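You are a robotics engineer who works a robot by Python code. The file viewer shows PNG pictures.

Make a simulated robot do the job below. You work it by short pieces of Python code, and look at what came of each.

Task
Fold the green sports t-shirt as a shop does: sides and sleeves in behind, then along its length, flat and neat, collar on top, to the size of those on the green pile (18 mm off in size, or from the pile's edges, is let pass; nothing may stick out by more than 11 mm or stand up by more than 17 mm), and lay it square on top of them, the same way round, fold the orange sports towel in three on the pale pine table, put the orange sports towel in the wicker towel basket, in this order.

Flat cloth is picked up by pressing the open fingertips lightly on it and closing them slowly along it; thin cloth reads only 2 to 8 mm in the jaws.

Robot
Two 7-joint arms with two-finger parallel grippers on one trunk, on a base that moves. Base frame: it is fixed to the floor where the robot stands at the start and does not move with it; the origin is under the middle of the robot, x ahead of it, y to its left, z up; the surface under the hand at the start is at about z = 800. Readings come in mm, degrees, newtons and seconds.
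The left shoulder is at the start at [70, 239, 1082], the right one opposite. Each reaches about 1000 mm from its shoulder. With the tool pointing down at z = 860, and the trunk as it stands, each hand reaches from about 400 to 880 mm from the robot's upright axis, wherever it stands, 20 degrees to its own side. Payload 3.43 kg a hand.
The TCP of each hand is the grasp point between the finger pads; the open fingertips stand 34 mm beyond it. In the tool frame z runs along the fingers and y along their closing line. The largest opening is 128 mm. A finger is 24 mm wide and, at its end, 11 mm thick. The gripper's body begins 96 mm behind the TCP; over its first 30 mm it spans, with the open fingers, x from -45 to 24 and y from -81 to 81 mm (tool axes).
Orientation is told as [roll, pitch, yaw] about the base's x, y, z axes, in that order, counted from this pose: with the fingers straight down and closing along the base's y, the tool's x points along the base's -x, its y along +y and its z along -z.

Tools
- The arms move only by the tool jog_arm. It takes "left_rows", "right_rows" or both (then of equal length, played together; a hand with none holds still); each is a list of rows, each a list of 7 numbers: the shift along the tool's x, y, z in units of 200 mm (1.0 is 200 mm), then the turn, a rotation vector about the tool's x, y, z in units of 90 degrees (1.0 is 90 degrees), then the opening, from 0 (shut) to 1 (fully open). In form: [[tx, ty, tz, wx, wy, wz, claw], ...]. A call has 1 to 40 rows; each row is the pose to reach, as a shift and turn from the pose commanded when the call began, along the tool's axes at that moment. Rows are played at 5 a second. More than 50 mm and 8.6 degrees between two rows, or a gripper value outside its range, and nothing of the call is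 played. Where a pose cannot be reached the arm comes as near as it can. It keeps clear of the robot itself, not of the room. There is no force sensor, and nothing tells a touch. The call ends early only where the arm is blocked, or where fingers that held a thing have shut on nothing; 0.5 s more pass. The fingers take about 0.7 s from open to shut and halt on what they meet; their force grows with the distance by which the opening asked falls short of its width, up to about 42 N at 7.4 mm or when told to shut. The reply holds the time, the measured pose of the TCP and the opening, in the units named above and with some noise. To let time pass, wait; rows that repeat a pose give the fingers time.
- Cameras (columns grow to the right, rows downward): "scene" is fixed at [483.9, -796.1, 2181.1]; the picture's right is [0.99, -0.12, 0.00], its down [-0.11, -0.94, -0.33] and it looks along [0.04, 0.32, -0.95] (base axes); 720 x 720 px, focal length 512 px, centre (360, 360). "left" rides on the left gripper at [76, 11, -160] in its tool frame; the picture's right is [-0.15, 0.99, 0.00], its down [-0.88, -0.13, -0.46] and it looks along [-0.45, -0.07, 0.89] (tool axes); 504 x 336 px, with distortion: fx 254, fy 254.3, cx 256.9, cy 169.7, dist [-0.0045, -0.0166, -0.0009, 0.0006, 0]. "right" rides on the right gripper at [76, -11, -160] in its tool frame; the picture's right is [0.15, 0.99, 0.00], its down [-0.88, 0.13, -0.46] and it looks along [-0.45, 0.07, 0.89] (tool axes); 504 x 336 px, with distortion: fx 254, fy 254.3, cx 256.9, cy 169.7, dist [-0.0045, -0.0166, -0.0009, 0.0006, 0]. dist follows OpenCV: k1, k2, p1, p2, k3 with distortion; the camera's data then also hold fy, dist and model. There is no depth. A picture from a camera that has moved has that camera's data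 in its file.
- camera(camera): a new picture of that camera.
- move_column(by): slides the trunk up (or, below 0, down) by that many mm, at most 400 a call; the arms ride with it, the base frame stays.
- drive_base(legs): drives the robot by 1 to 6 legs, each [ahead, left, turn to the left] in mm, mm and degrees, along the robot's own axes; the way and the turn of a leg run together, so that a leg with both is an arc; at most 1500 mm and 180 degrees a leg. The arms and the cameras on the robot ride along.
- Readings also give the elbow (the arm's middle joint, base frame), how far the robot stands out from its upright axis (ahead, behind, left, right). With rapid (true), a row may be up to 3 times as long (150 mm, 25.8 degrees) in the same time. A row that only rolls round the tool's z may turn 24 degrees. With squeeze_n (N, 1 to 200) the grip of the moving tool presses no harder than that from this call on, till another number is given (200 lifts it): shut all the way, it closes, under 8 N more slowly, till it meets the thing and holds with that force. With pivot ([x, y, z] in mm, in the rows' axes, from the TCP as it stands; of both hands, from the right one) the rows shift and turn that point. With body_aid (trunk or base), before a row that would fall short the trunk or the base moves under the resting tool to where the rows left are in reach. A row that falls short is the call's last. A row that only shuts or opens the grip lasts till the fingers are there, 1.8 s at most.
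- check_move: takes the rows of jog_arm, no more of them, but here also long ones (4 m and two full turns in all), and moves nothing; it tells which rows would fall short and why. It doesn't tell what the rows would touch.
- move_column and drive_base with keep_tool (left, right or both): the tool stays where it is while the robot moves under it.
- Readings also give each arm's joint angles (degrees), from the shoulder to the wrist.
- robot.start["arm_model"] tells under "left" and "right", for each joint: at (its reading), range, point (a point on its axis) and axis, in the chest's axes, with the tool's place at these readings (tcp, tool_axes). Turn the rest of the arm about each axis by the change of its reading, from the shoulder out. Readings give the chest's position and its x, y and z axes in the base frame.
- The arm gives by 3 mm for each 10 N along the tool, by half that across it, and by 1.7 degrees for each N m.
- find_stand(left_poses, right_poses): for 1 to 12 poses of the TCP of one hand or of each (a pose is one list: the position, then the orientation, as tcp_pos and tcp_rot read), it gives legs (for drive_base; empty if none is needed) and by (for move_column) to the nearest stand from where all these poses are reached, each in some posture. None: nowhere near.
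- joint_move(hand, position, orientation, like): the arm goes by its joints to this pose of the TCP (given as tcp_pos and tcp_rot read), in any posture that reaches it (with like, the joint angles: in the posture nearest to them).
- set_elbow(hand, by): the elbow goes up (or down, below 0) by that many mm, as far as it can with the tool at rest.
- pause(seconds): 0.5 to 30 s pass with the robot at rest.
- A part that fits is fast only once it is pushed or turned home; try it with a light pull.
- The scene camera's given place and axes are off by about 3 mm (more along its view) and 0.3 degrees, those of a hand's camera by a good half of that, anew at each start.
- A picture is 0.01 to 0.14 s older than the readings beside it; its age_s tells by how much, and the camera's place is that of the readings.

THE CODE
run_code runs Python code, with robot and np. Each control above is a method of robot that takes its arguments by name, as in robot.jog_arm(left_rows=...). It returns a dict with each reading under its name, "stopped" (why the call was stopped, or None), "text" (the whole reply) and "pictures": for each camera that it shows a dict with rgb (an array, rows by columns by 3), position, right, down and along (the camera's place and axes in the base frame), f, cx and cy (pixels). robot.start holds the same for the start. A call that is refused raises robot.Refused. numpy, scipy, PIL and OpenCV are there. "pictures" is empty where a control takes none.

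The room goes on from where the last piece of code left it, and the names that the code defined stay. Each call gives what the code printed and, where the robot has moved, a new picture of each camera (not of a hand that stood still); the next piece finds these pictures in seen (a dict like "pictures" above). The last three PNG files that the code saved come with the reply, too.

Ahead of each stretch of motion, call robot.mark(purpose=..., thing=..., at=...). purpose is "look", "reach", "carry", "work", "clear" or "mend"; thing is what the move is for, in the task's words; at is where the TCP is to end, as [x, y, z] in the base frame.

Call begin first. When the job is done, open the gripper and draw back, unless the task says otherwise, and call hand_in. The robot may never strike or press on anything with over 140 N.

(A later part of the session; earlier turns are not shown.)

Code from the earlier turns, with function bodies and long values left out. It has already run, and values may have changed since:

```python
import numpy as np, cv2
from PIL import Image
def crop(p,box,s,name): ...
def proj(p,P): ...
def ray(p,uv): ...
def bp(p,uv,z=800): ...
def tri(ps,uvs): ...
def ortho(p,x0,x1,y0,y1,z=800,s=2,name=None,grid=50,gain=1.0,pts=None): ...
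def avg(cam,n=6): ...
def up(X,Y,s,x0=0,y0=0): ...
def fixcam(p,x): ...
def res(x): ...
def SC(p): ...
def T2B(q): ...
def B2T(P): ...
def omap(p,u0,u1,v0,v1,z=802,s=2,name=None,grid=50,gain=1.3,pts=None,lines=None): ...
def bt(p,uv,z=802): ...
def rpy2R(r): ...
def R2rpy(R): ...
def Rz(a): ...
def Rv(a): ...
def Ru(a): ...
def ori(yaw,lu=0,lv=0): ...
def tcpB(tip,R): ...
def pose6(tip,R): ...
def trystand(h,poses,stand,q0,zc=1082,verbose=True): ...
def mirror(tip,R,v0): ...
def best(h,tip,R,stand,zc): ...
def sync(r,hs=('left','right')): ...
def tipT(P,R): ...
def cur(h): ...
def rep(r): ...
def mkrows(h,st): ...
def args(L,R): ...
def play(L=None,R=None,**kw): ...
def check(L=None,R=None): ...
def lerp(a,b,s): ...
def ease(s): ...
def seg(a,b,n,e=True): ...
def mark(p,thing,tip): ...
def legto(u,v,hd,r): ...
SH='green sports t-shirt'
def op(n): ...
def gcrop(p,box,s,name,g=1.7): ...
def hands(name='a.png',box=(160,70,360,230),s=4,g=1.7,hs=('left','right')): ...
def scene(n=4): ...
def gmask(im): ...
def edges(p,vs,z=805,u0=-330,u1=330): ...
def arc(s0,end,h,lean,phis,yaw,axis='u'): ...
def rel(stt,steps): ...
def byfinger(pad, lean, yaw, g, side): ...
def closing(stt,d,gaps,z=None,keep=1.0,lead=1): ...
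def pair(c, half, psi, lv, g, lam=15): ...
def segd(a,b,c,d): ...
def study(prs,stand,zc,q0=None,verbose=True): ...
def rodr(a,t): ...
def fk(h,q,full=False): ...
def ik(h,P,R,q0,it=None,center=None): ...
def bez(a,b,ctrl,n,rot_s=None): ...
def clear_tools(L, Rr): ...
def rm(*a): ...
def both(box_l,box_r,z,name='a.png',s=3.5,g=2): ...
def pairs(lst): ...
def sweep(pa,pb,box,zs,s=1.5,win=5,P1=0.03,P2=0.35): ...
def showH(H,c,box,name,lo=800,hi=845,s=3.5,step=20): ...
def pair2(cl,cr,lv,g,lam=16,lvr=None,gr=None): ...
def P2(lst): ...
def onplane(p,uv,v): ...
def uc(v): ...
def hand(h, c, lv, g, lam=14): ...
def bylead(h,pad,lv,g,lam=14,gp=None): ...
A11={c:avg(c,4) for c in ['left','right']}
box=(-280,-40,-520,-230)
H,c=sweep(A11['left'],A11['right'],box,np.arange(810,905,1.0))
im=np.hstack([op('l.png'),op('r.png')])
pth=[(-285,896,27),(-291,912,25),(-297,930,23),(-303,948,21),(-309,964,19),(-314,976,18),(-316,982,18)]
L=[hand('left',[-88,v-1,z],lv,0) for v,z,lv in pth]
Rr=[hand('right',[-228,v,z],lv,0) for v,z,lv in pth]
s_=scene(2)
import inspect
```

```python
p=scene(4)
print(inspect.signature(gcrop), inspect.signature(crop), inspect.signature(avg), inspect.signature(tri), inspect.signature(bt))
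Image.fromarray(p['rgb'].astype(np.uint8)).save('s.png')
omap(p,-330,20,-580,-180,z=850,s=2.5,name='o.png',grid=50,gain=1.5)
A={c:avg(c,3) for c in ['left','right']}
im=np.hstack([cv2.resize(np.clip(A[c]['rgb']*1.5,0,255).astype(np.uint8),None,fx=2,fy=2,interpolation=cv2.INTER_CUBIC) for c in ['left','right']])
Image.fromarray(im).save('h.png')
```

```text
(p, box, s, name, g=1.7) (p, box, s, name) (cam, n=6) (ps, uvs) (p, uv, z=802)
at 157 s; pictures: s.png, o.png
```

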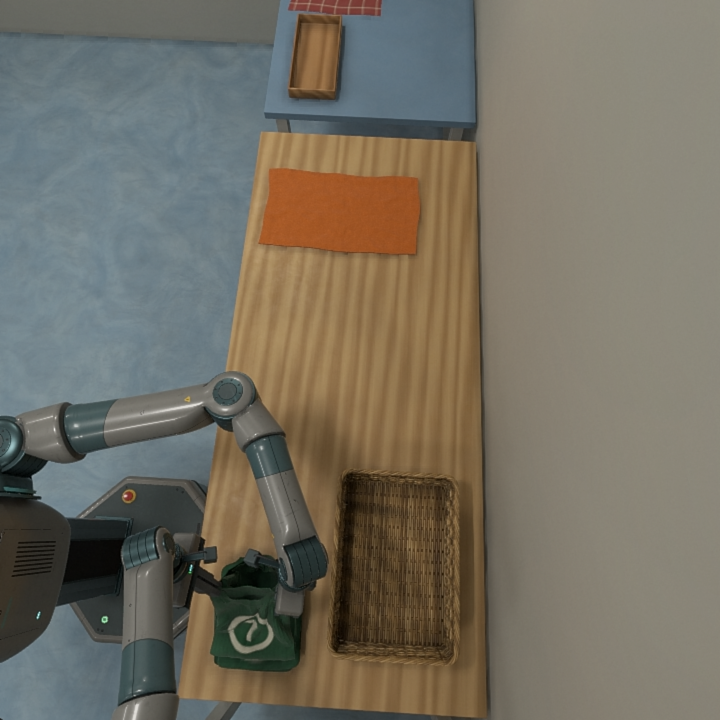

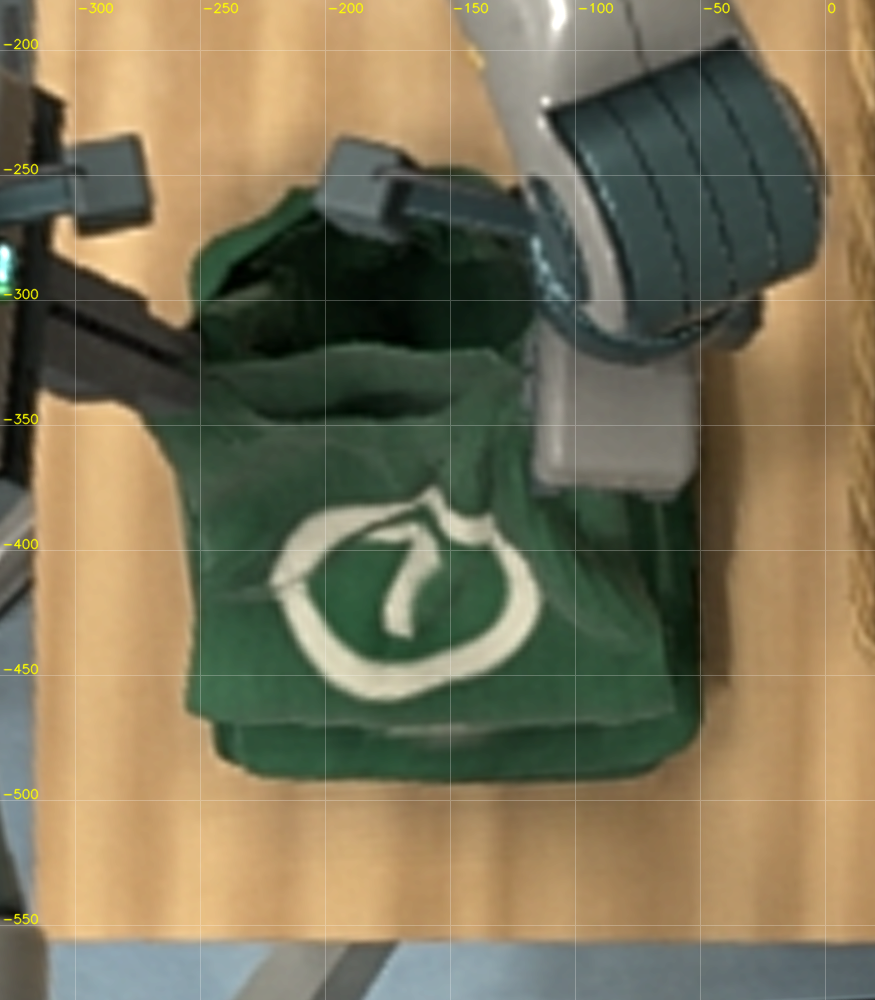

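View /workdir/runs/start0/h.png

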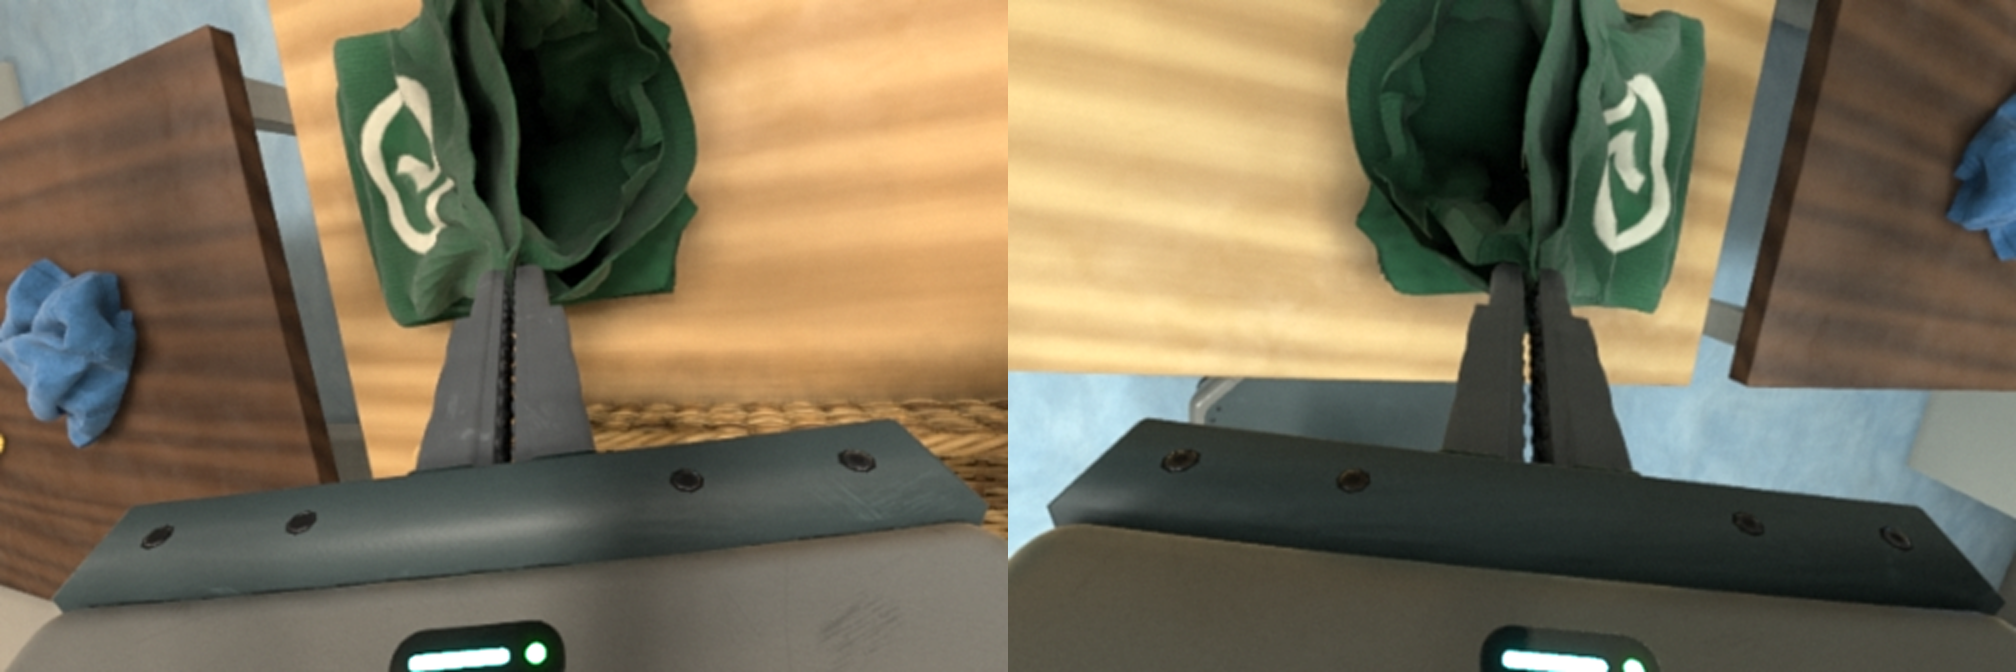

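```python
A={c:avg(c,8) for c in ['left','right']}
gcrop(A['left'],(160,0,370,190),5,'l.png',2.2); gcrop(A['right'],(150,0,360,190),5,'r.png',2.2)
```

```text
at 157 s; pictures: l.png, r.png
```

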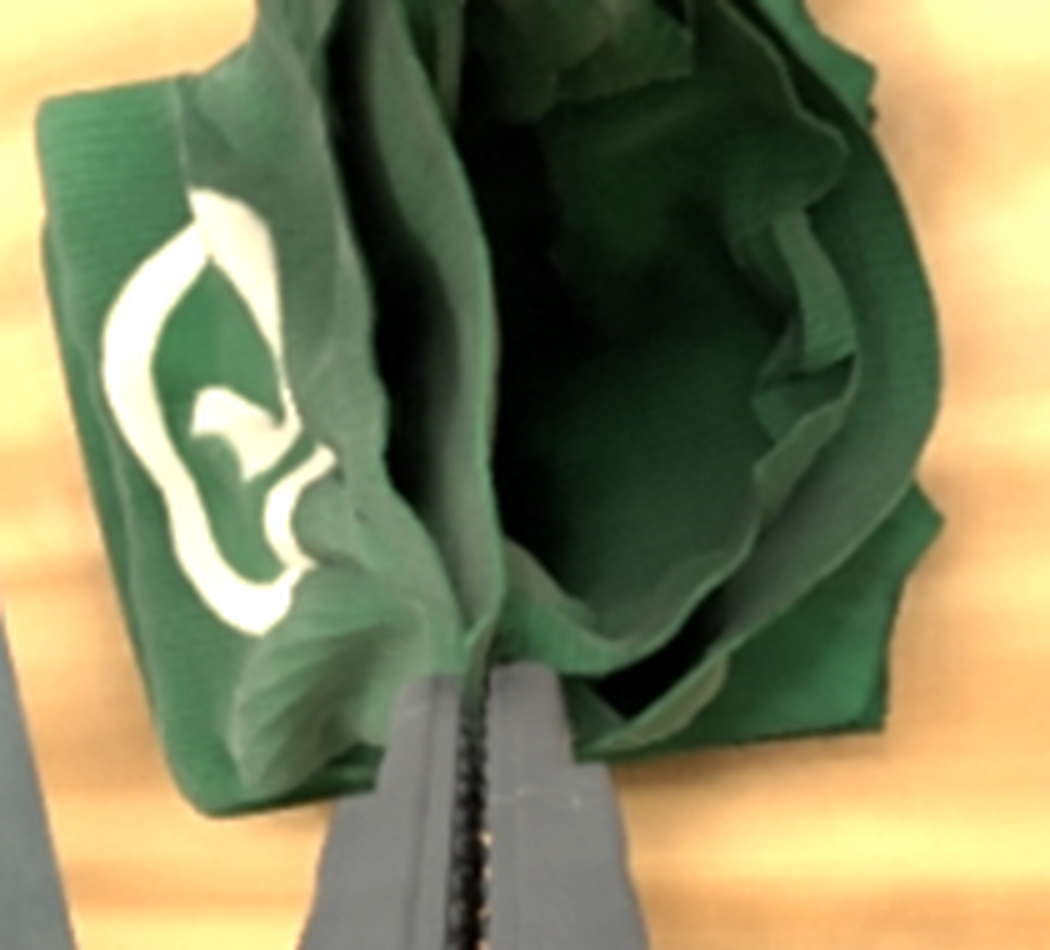

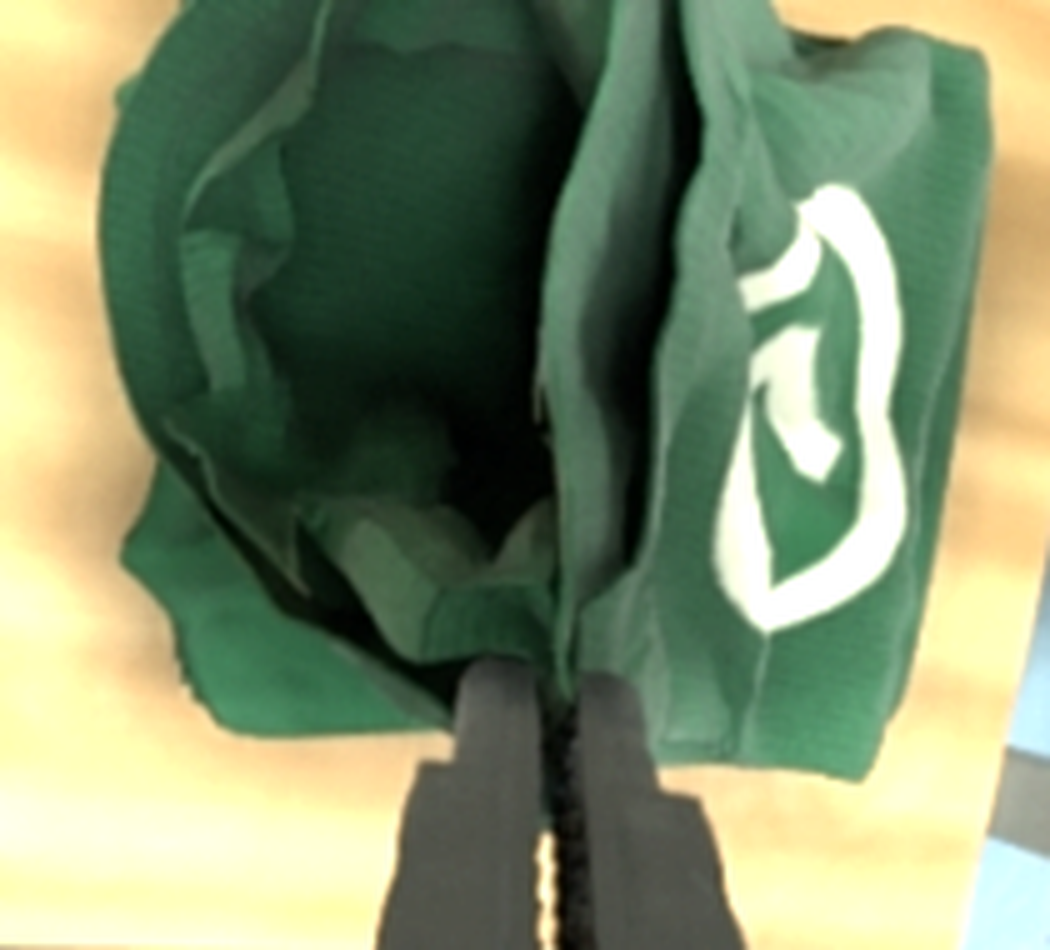

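```python
for c in A: print(c, B2T(A[c]['position']))
box=(-280,-20,-520,-220)
H,cst=sweep(A['left'],A['right'],box,np.arange(795,1000,2.5),s=1.5)
showH(H,cst,box,'a.png',lo=800,hi=990,s=3.5)
rm('l.png','r.png')
```

```text
left [-114.1 -242.3 1176.5]
right [-199.9 -242.4 1173.5]
at 157 s; pictures: a.png
```

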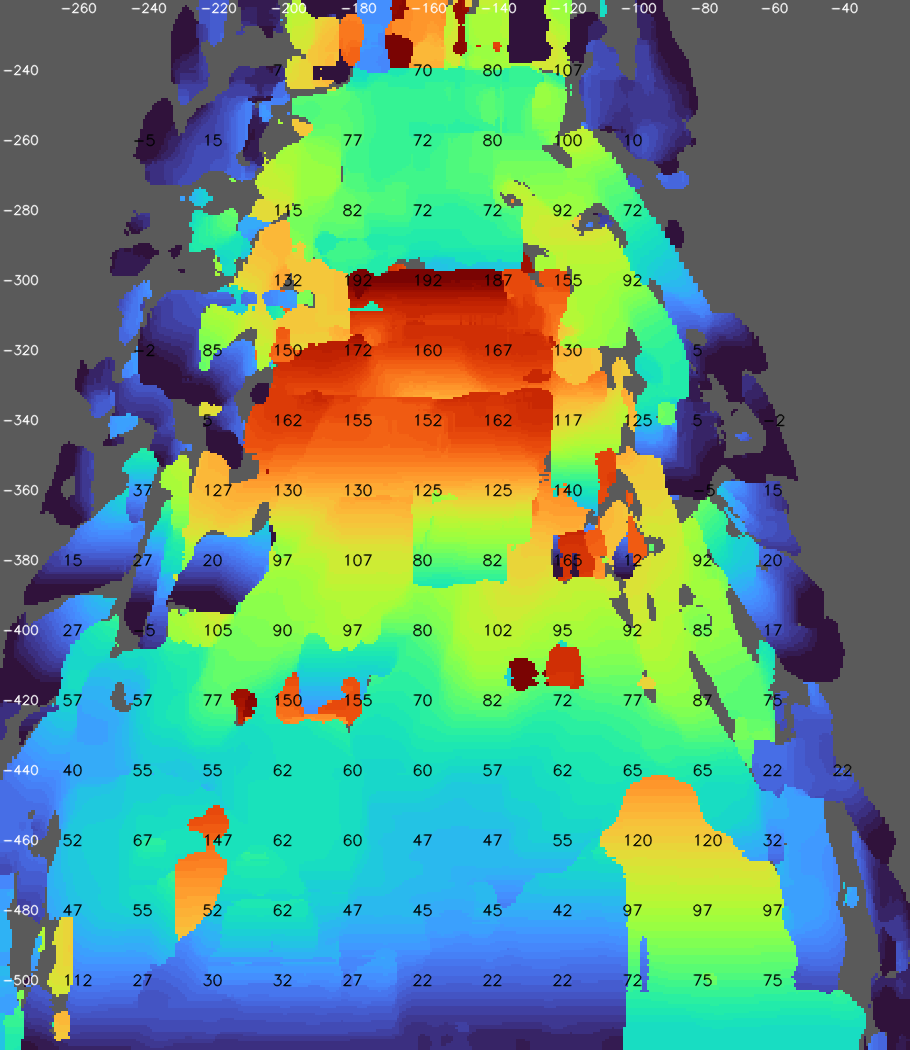

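```python
def Lp(x,y): return (160+x/5-0.4,y/5-0.4)
def Rp(x,y): return (150+x/5-0.4,y/5-0.4)
for nm,a,b in [('notch',(855,355),(180,237)),('corner',(800,200),(213,390)),('c2',(845,150),(168,425)),('c3',(692,70),(300,510)),('c4',(760,470),(310,105)),('piletipN',(875,75),(122,552)),('piletipF',(942,520),(118,100)),('noseN',(40,100),(865,778)),('noseF',(205,812),(988,55)),('printL',(195,190),(765,630))]:
    X,e=tri([A['left'],A['right']],[Lp(*a),Rp(*b)]); print(nm,B2T(X).round(0),np.round(e,1))
p=scene(8)
gcrop(p,(190,540,320,680),8,'s.png',2.2)
for h in A:
    omap(A[h],-280,-40,-400,-200,z=900,s=4,name=h[0]+'.png',grid=20,gain=2.6)
```

```text
notch [-147. -264.  871.] [0.5 0.5]
corner [-177. -271.  885.] [0.2 0.2]
c2 [-186. -263.  881.] [0.3 0.3]
c3 [-199. -287.  909.] [0.3 0.3]
c4 [-125. -282.  905.] [0.4 0.4]
piletipN [-216. -258.  818.] [0. 0.]
piletipF [-109. -250.  812.] [0.3 0.3]
noseN [-251. -468.  861.] [0.5 0.5]
noseF [ -51. -471.  845.] [1.2 1.2]
printL [-211. -413.  883.] [0.3 0.3]
at 157 s; pictures: s.png, l.png, r.png
```

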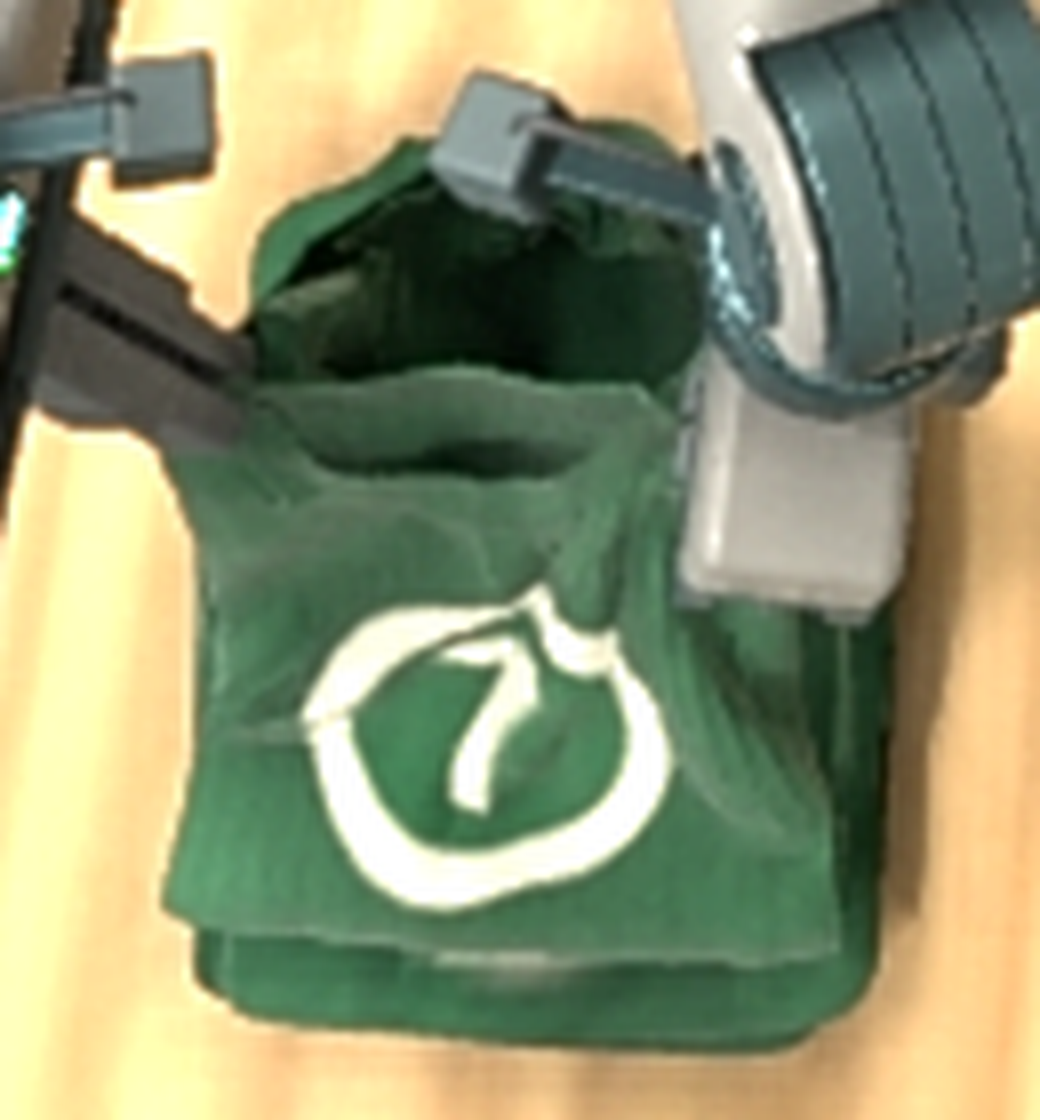

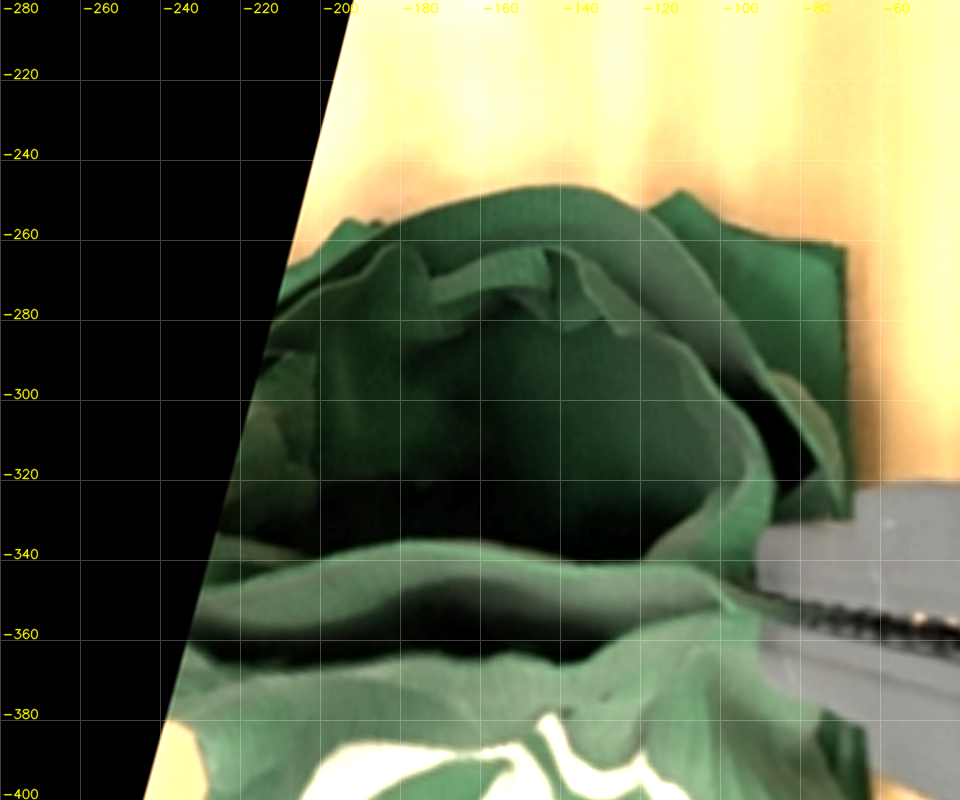

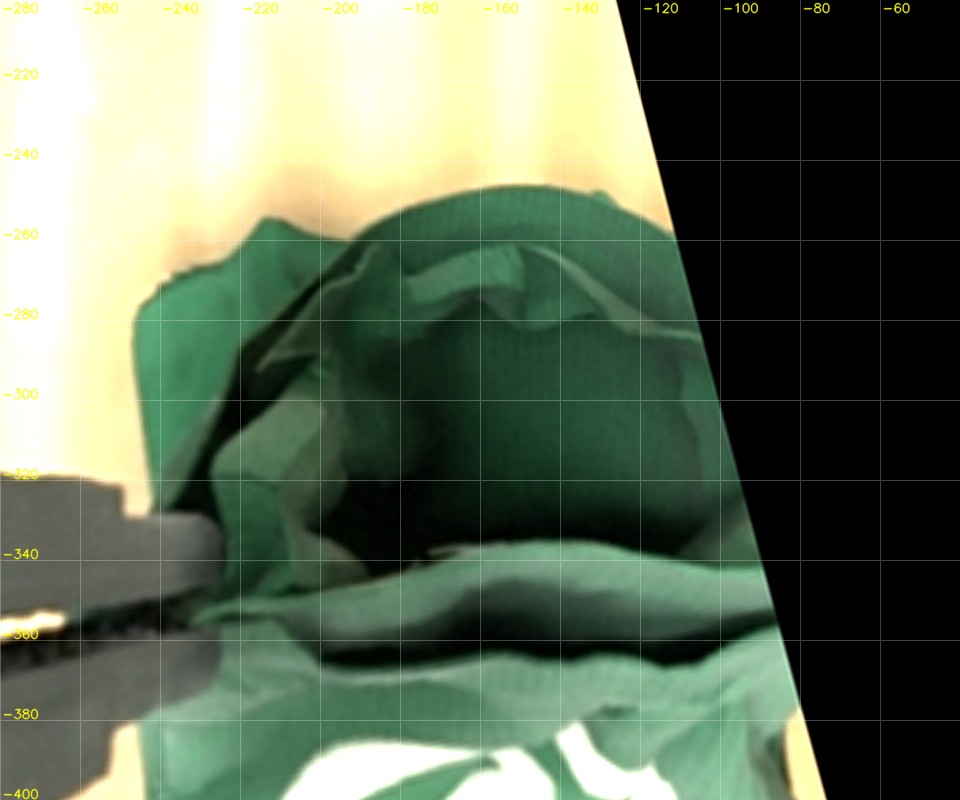

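```python
def two(v,z,lv,g,ul=-88,ur=-228,lam=14,dv=0.5): return hand('left',(ul,v-dv,z),lv,g,lam),hand('right',(ur,v+dv,z),lv,g,lam)
L0,R0s=cur('left'),cur('right')
Le,Re=two(-500,1070,6,0)
L=bez(L0,Le,(-88,-395,1068),12); R=bez(R0s,Re,(-228,-394,1068),12)
for s_ in L: print(s_[0].round(0), round(np.hypot(s_[0][1]+470,s_[0][2]-845)))
check(L,R); print(clear_tools(L,R))
```

```text
[ -88. -325.  991.] 205
[ -88. -336. 1001.] 206
[ -88. -350. 1013.] 207
[ -88. -366. 1026.] 209
[ -88. -383. 1037.] 211
[ -88. -402. 1047.] 213
[ -88. -421. 1055.] 216
[ -88. -440. 1061.] 218
[ -88. -459. 1066.] 221
[ -88. -476. 1068.] 223
[ -88. -490. 1070.] 225
[ -88. -500. 1070.] 227
every row is in reach
[38. 38. 38. 38. 38. 38. 38. 38. 38. 38. 38. 38.]
at 157 s; pictures: scene
```

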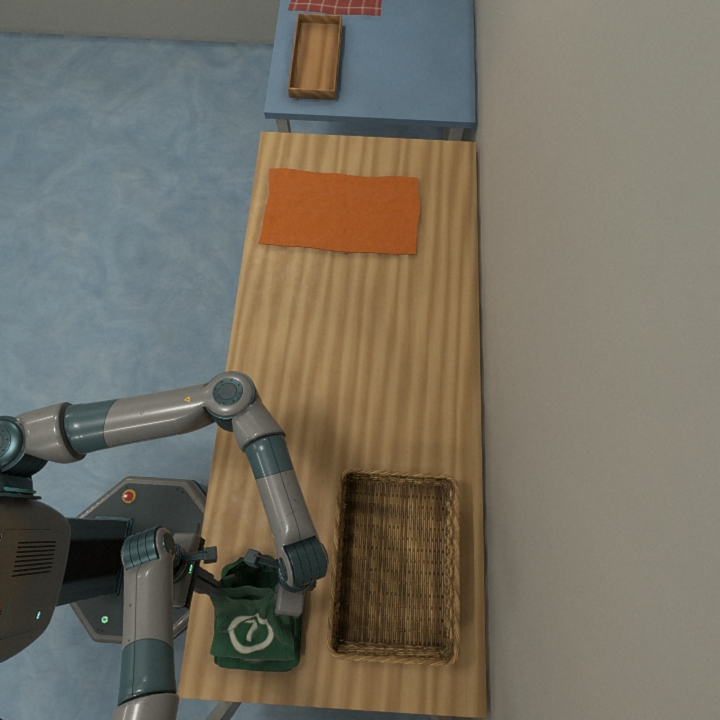

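```python
mark('mend',SH,(-158,-500,1070))
r=play(L,R)
A={c:avg(c,5) for c in ['left','right']}
gcrop(A['left'],(150,0,370,190),4,'l.png',2.2); gcrop(A['right'],(140,0,360,190),4,'r.png',2.2)
Image.fromarray(np.hstack([op('l.png'),op('r.png')])).save('a.png'); rm('l.png','r.png')
p=scene(6); gcrop(p,(170,540,330,720),6,'s.png',2.0)
```

```text
t 161.0 base [-684. -312.] -0.1 chest z 1185.1
  left tip [ -87.8 -502.2 1069.5] cmd [ -88.  -500.5 1070. ] rpy [-6.4 13.8 -1.6] gap 2.9 q [ 101.  -13.  -83.   48.  -70.  101. -116.]
  right tip [-227.7 -501.  1069.5] cmd [-228.  -499.5 1070. ] rpy [   6.2   14.1 -178.5] gap 4.3 q [ 123.   42. -100.  137.  -78.   88.   92.]
at 162 s; pictures: scene, right, left, a.png, s.png
```

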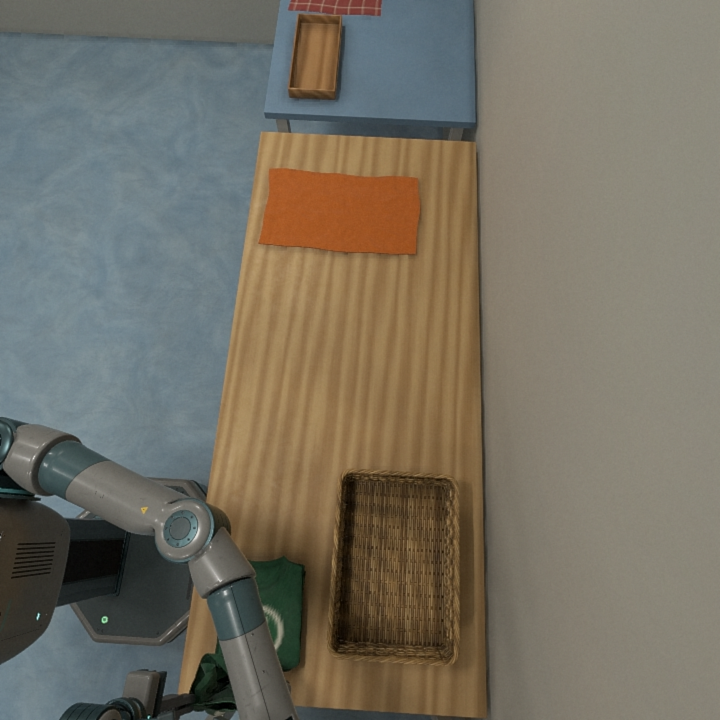

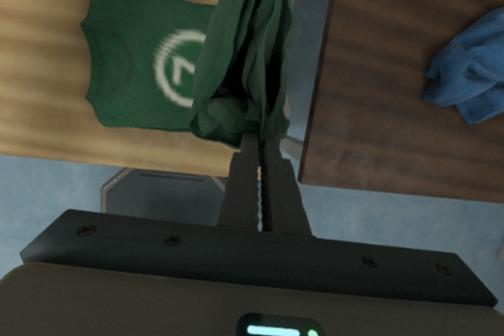

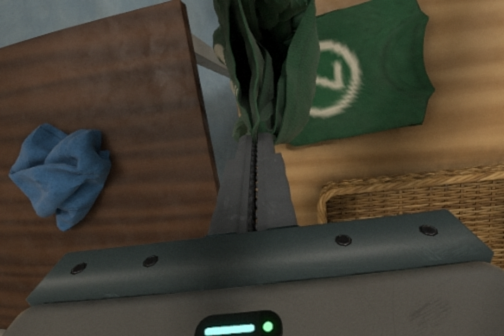

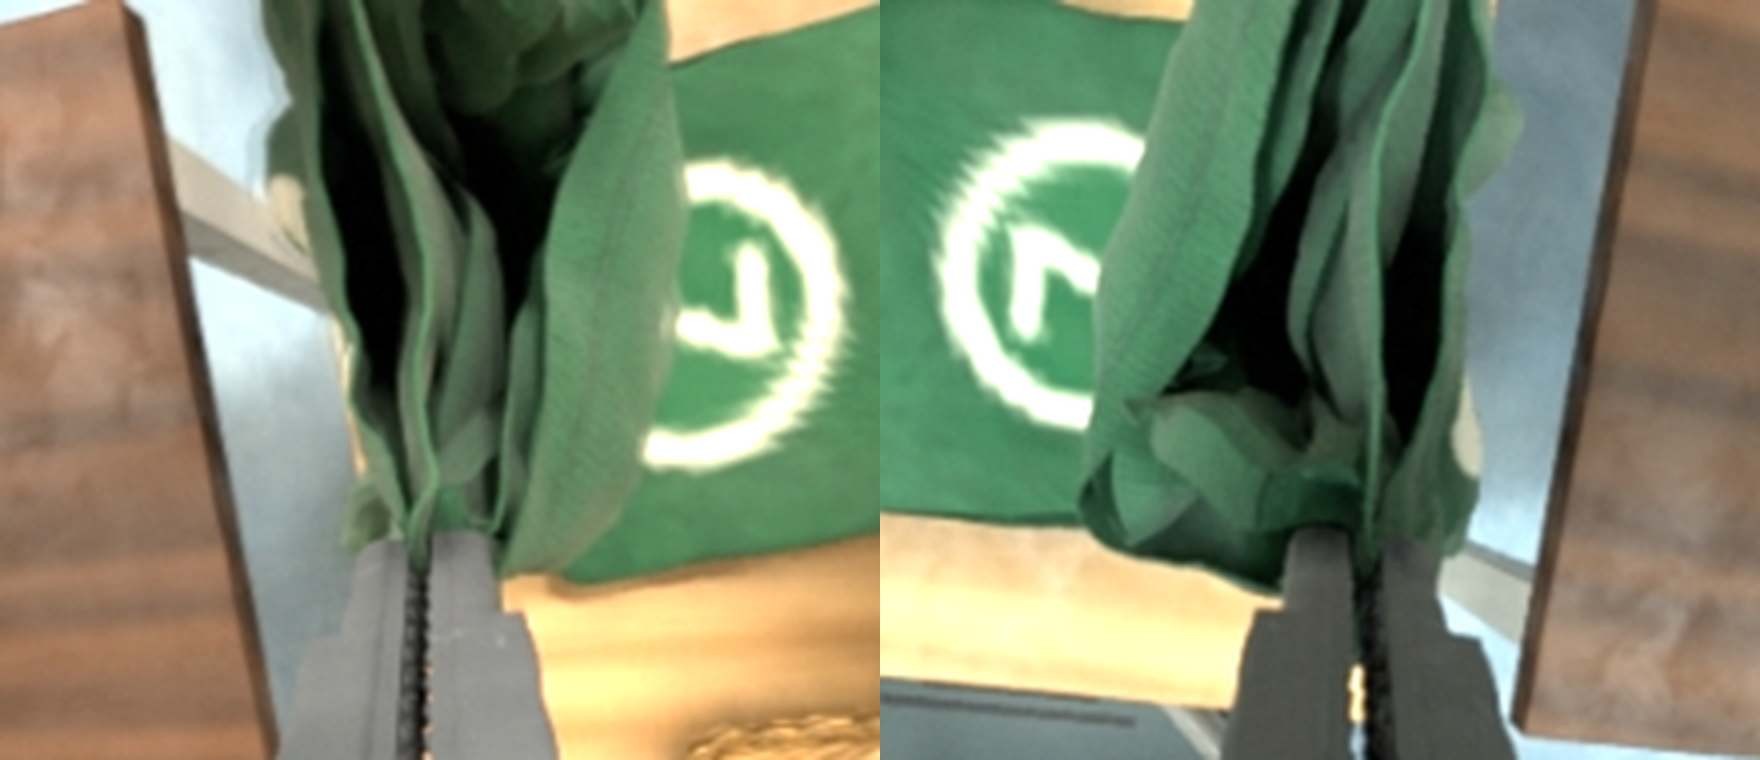

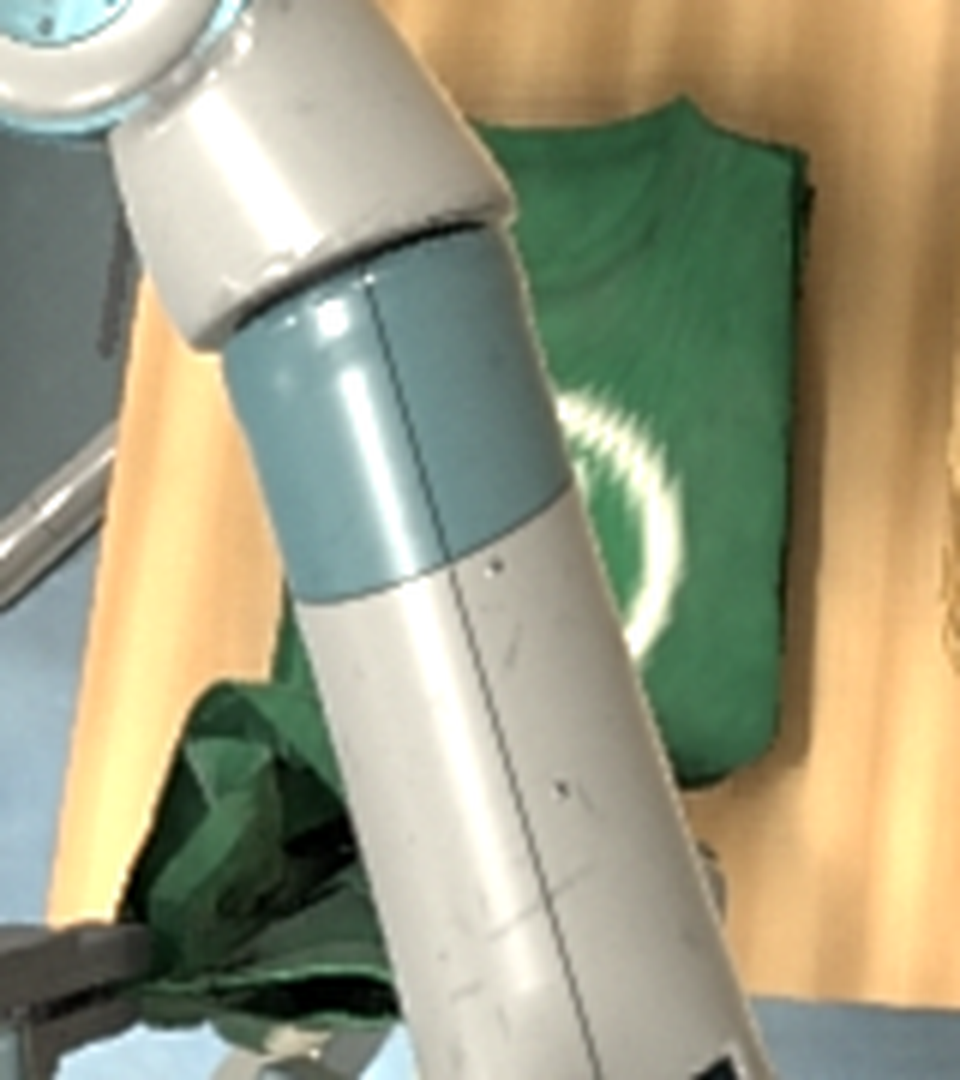

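```python
box=(-280,-30,-560,-400)
H,cst=sweep(A['left'],A['right'],box,np.arange(800,1095,2.5),s=1.5)
showH(H,cst,box,'a.png',lo=800,hi=1090,s=4)
omap(A['left'],-280,-30,-540,-220,z=828,s=3,name='l.png',grid=20,gain=2.2)
omap(A['right'],-280,-30,-540,-220,z=828,s=3,name='r.png',grid=20,gain=2.2)
omap(p,-280,-30,-540,-220,z=828,s=3,name='s.png',grid=20,gain=1.8)
Image.fromarray(np.hstack([op('l.png'),op('r.png'),op('s.png')])).save('b.png'); rm('l.png','r.png','s.png')
```

```text
at 162 s; pictures: a.png
```

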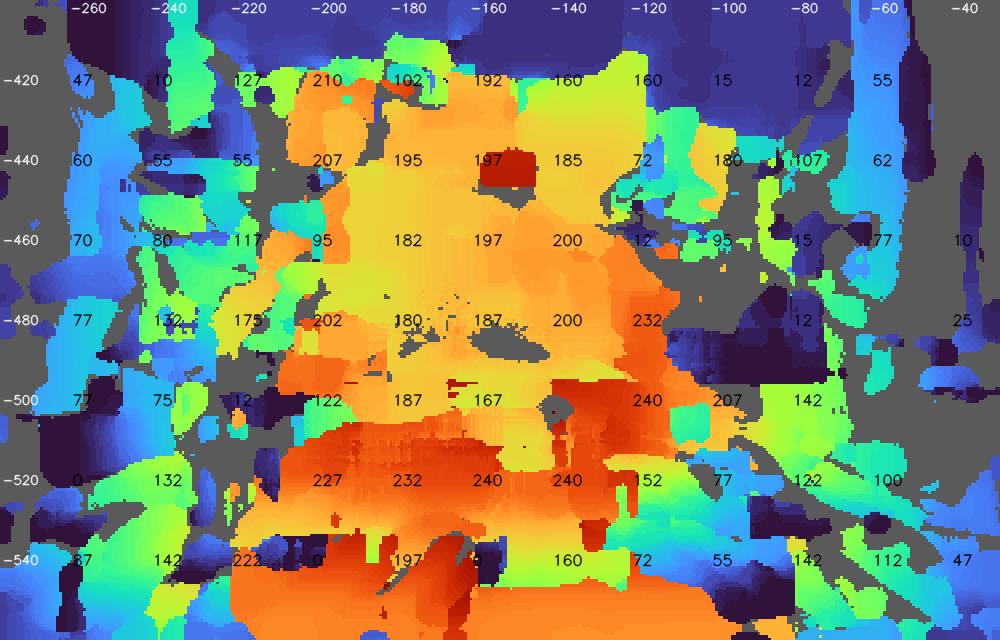

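View /workdir/runs/start0/b.png

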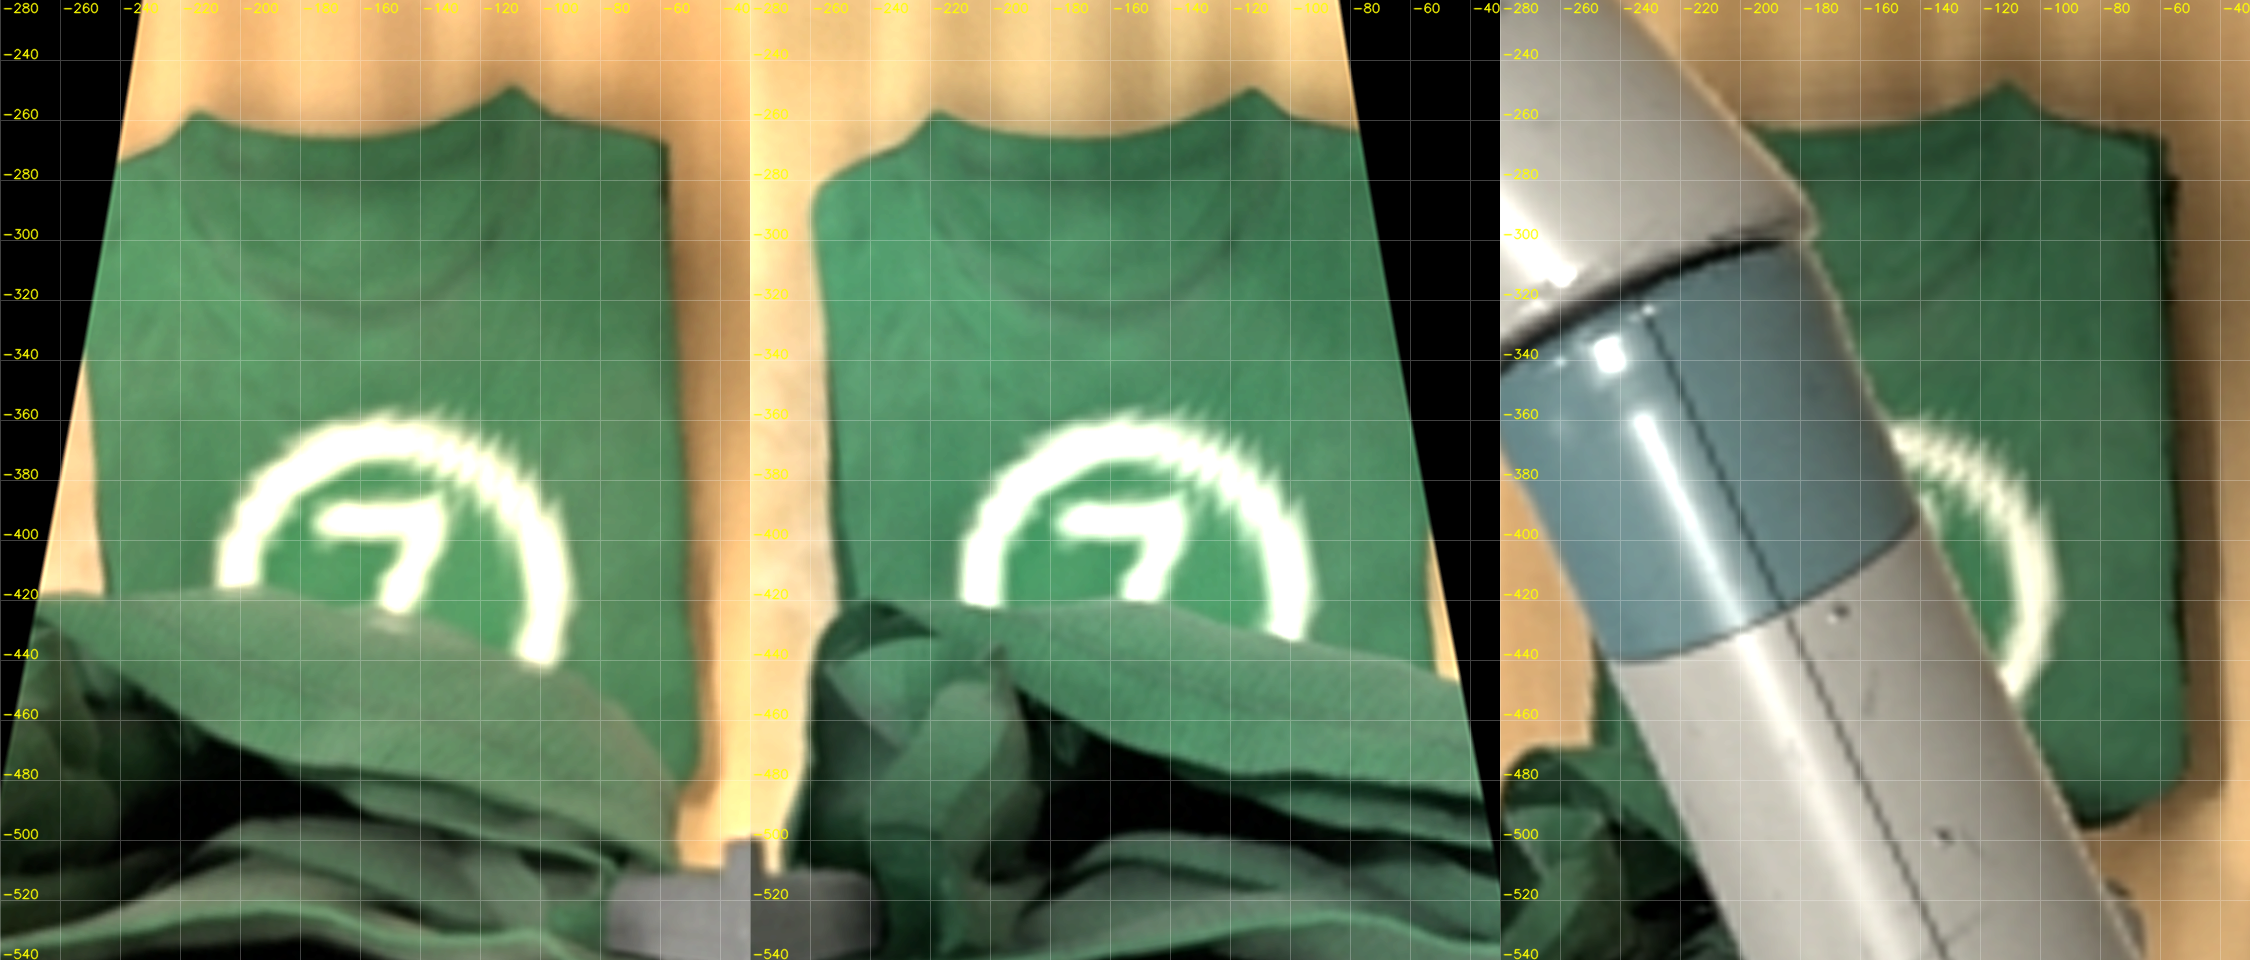

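```python
gcrop(p,(180,645,240,720),14,'s.png',2.6)
gcrop(A['right'],(180,0,300,160),7,'r.png',2.6)
gcrop(A['left'],(210,0,330,160),7,'l.png',2.6)
for a,b in [((210,654),(192,118)),((202.5,665),(202.5,101)),((201,658),(190,127))]:
    X,e=tri([p,A['right']],[a,b]); print(B2T(X).round(0),np.round(e,1))
```

```text
[-220. -438.  985.] [1.7 1.7]
[-207. -447. 1061.] [9.8 9.8]
[-228. -440. 1017.] [2.8 2.8]
at 162 s; pictures: s.png, r.png, l.png
```

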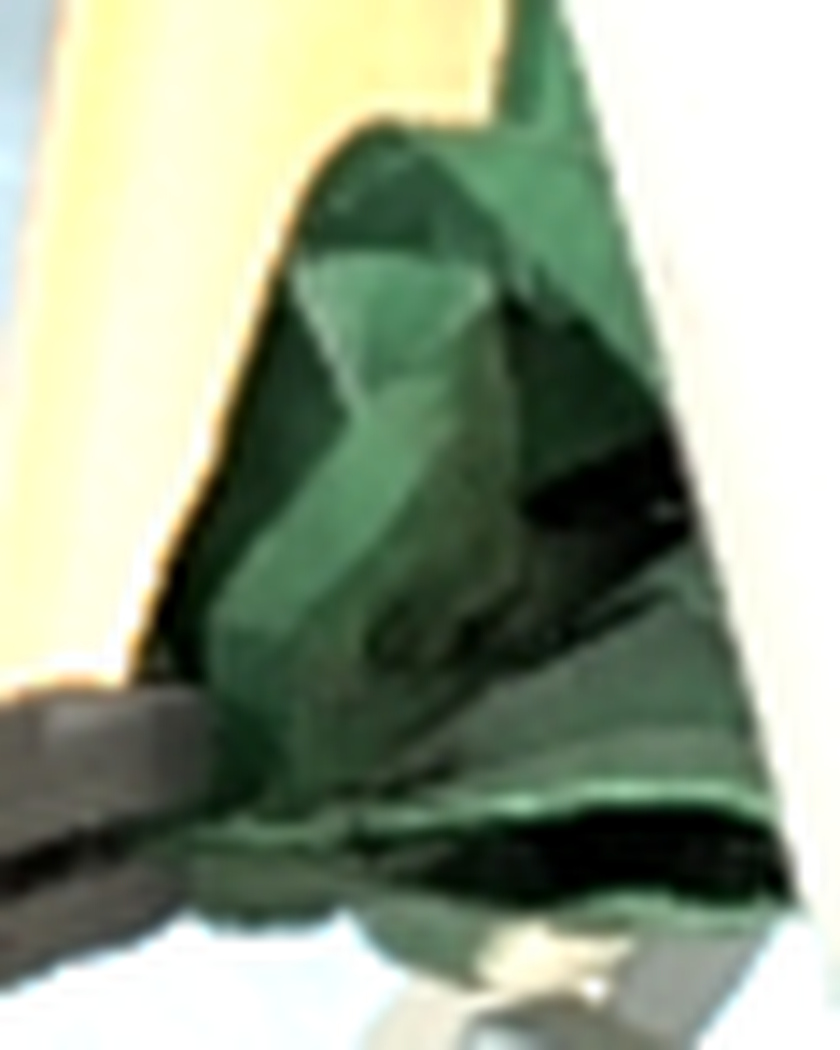

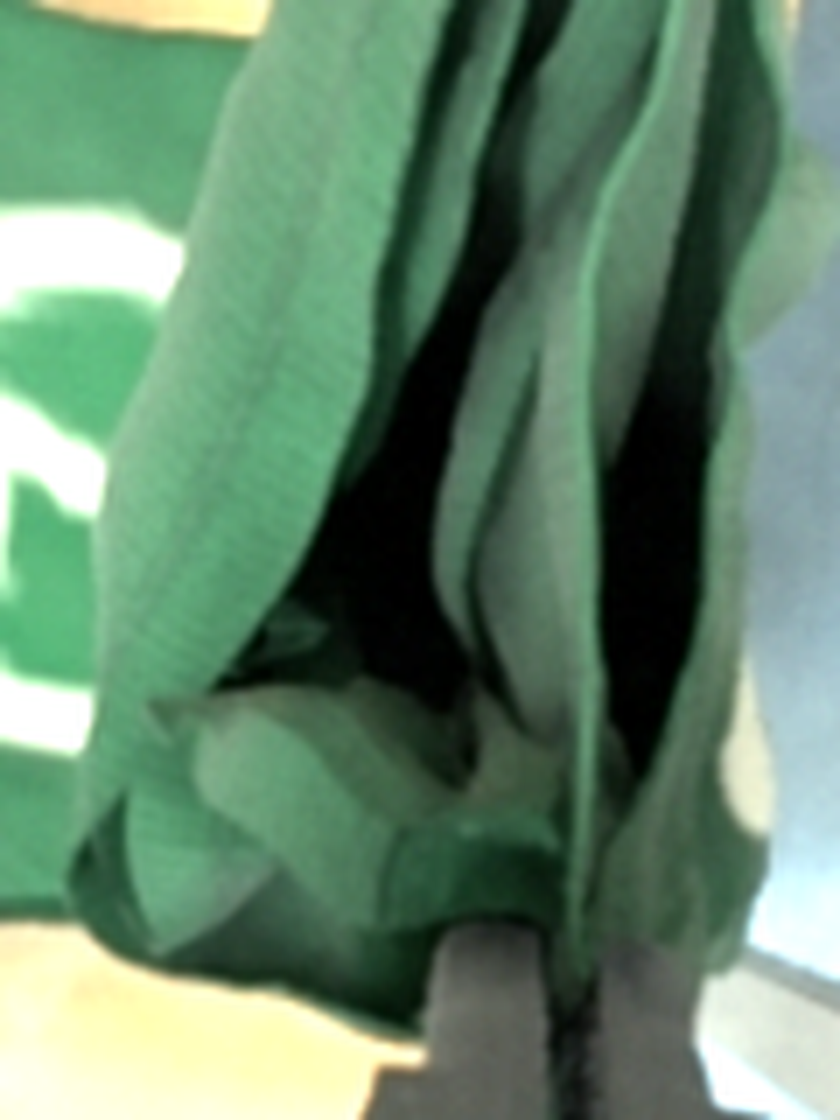

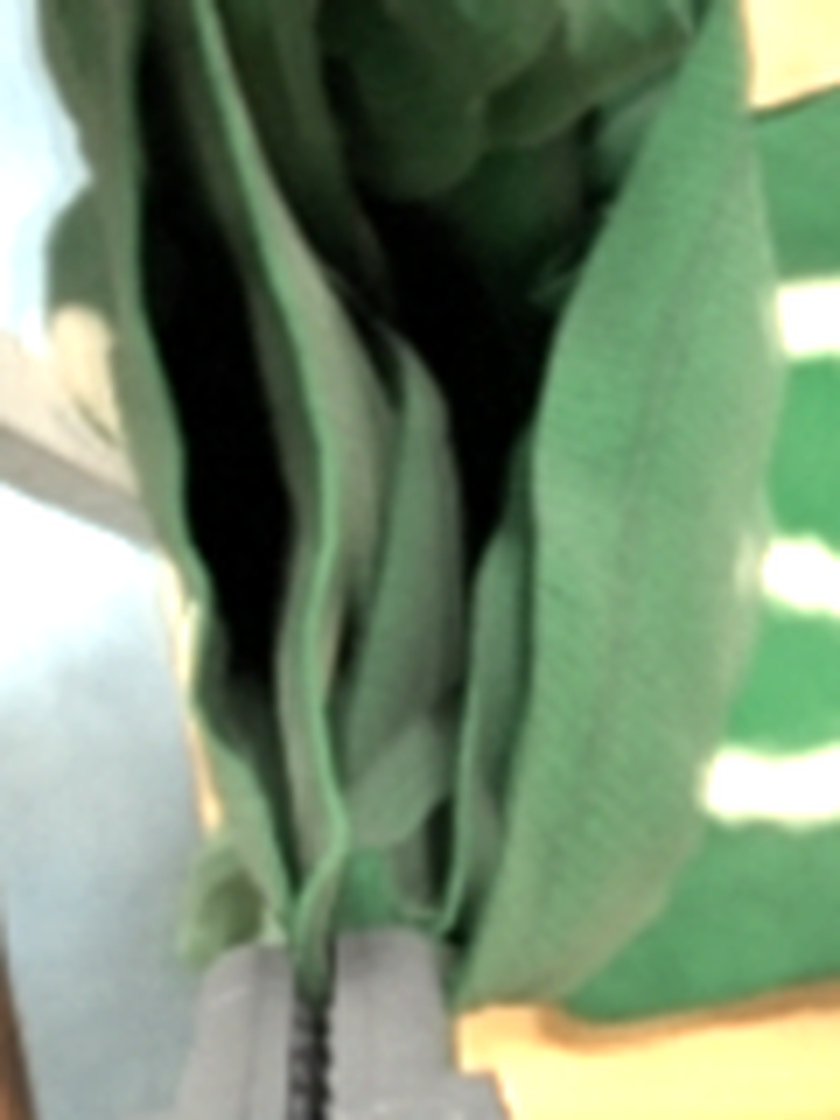

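```python
def arc2(ph0,ph1,n,c,r0,r1,lv0,lv1,g=0,e=True):
    L=[];R=[]
    for i in range(n):
        s=ease((i+1)/n) if e else (i+1)/n
        ph=np.radians(ph0+(ph1-ph0)*s); rr=r0+(r1-r0)*s
        a,b=two(c[0]+rr*np.cos(ph),c[1]+rr*np.sin(ph),lv0+(lv1-lv0)*s,g); L.append(a);R.append(b)
    return L,R
L,R=arc2(91,33,13,(-496,845),225,219,6,22)
print(L[0][0],L[-1][0]); 
mark('carry',SH,(-158,L[-1][0][1],L[-1][0][2]))
r=play(L,R)
A={c:avg(c,5) for c in ['left','right']}
gcrop(A['left'],(150,0,370,190),4,'l.png',2.2); gcrop(A['right'],(140,0,360,190),4,'r.png',2.2)
Image.fromarray(np.hstack([op('l.png'),op('r.png')])).save('a.png'); rm('l.png','r.png')
p=scene(6); omap(p,-310,-10,-540,-210,z=850,s=3,name='o.png',grid=20,gain=1.7)
```

```text
[ -88.  -489.8 1069.6] [ -88.  -312.8  964.3]
t 166.4 base [-684. -312.] -0.1 chest z 1184.9
  left tip [ -88.3 -314.2  964. ] cmd [ -88.  -312.8  964.3] rpy [-22.4  12.9  -5.3] gap 2.9 q [  86.   22.  -80.   87.  -72.   85. -118.]
  right tip [-227.2 -313.6  963.7] cmd [-228.  -311.8  964.3] rpy [  22.5   12.9 -174.7] gap 4.3 q [ 114.   -0. -108.  118.  -81.   89.  110.]
at 167 s; pictures: scene, right, left, a.png, o.png
```

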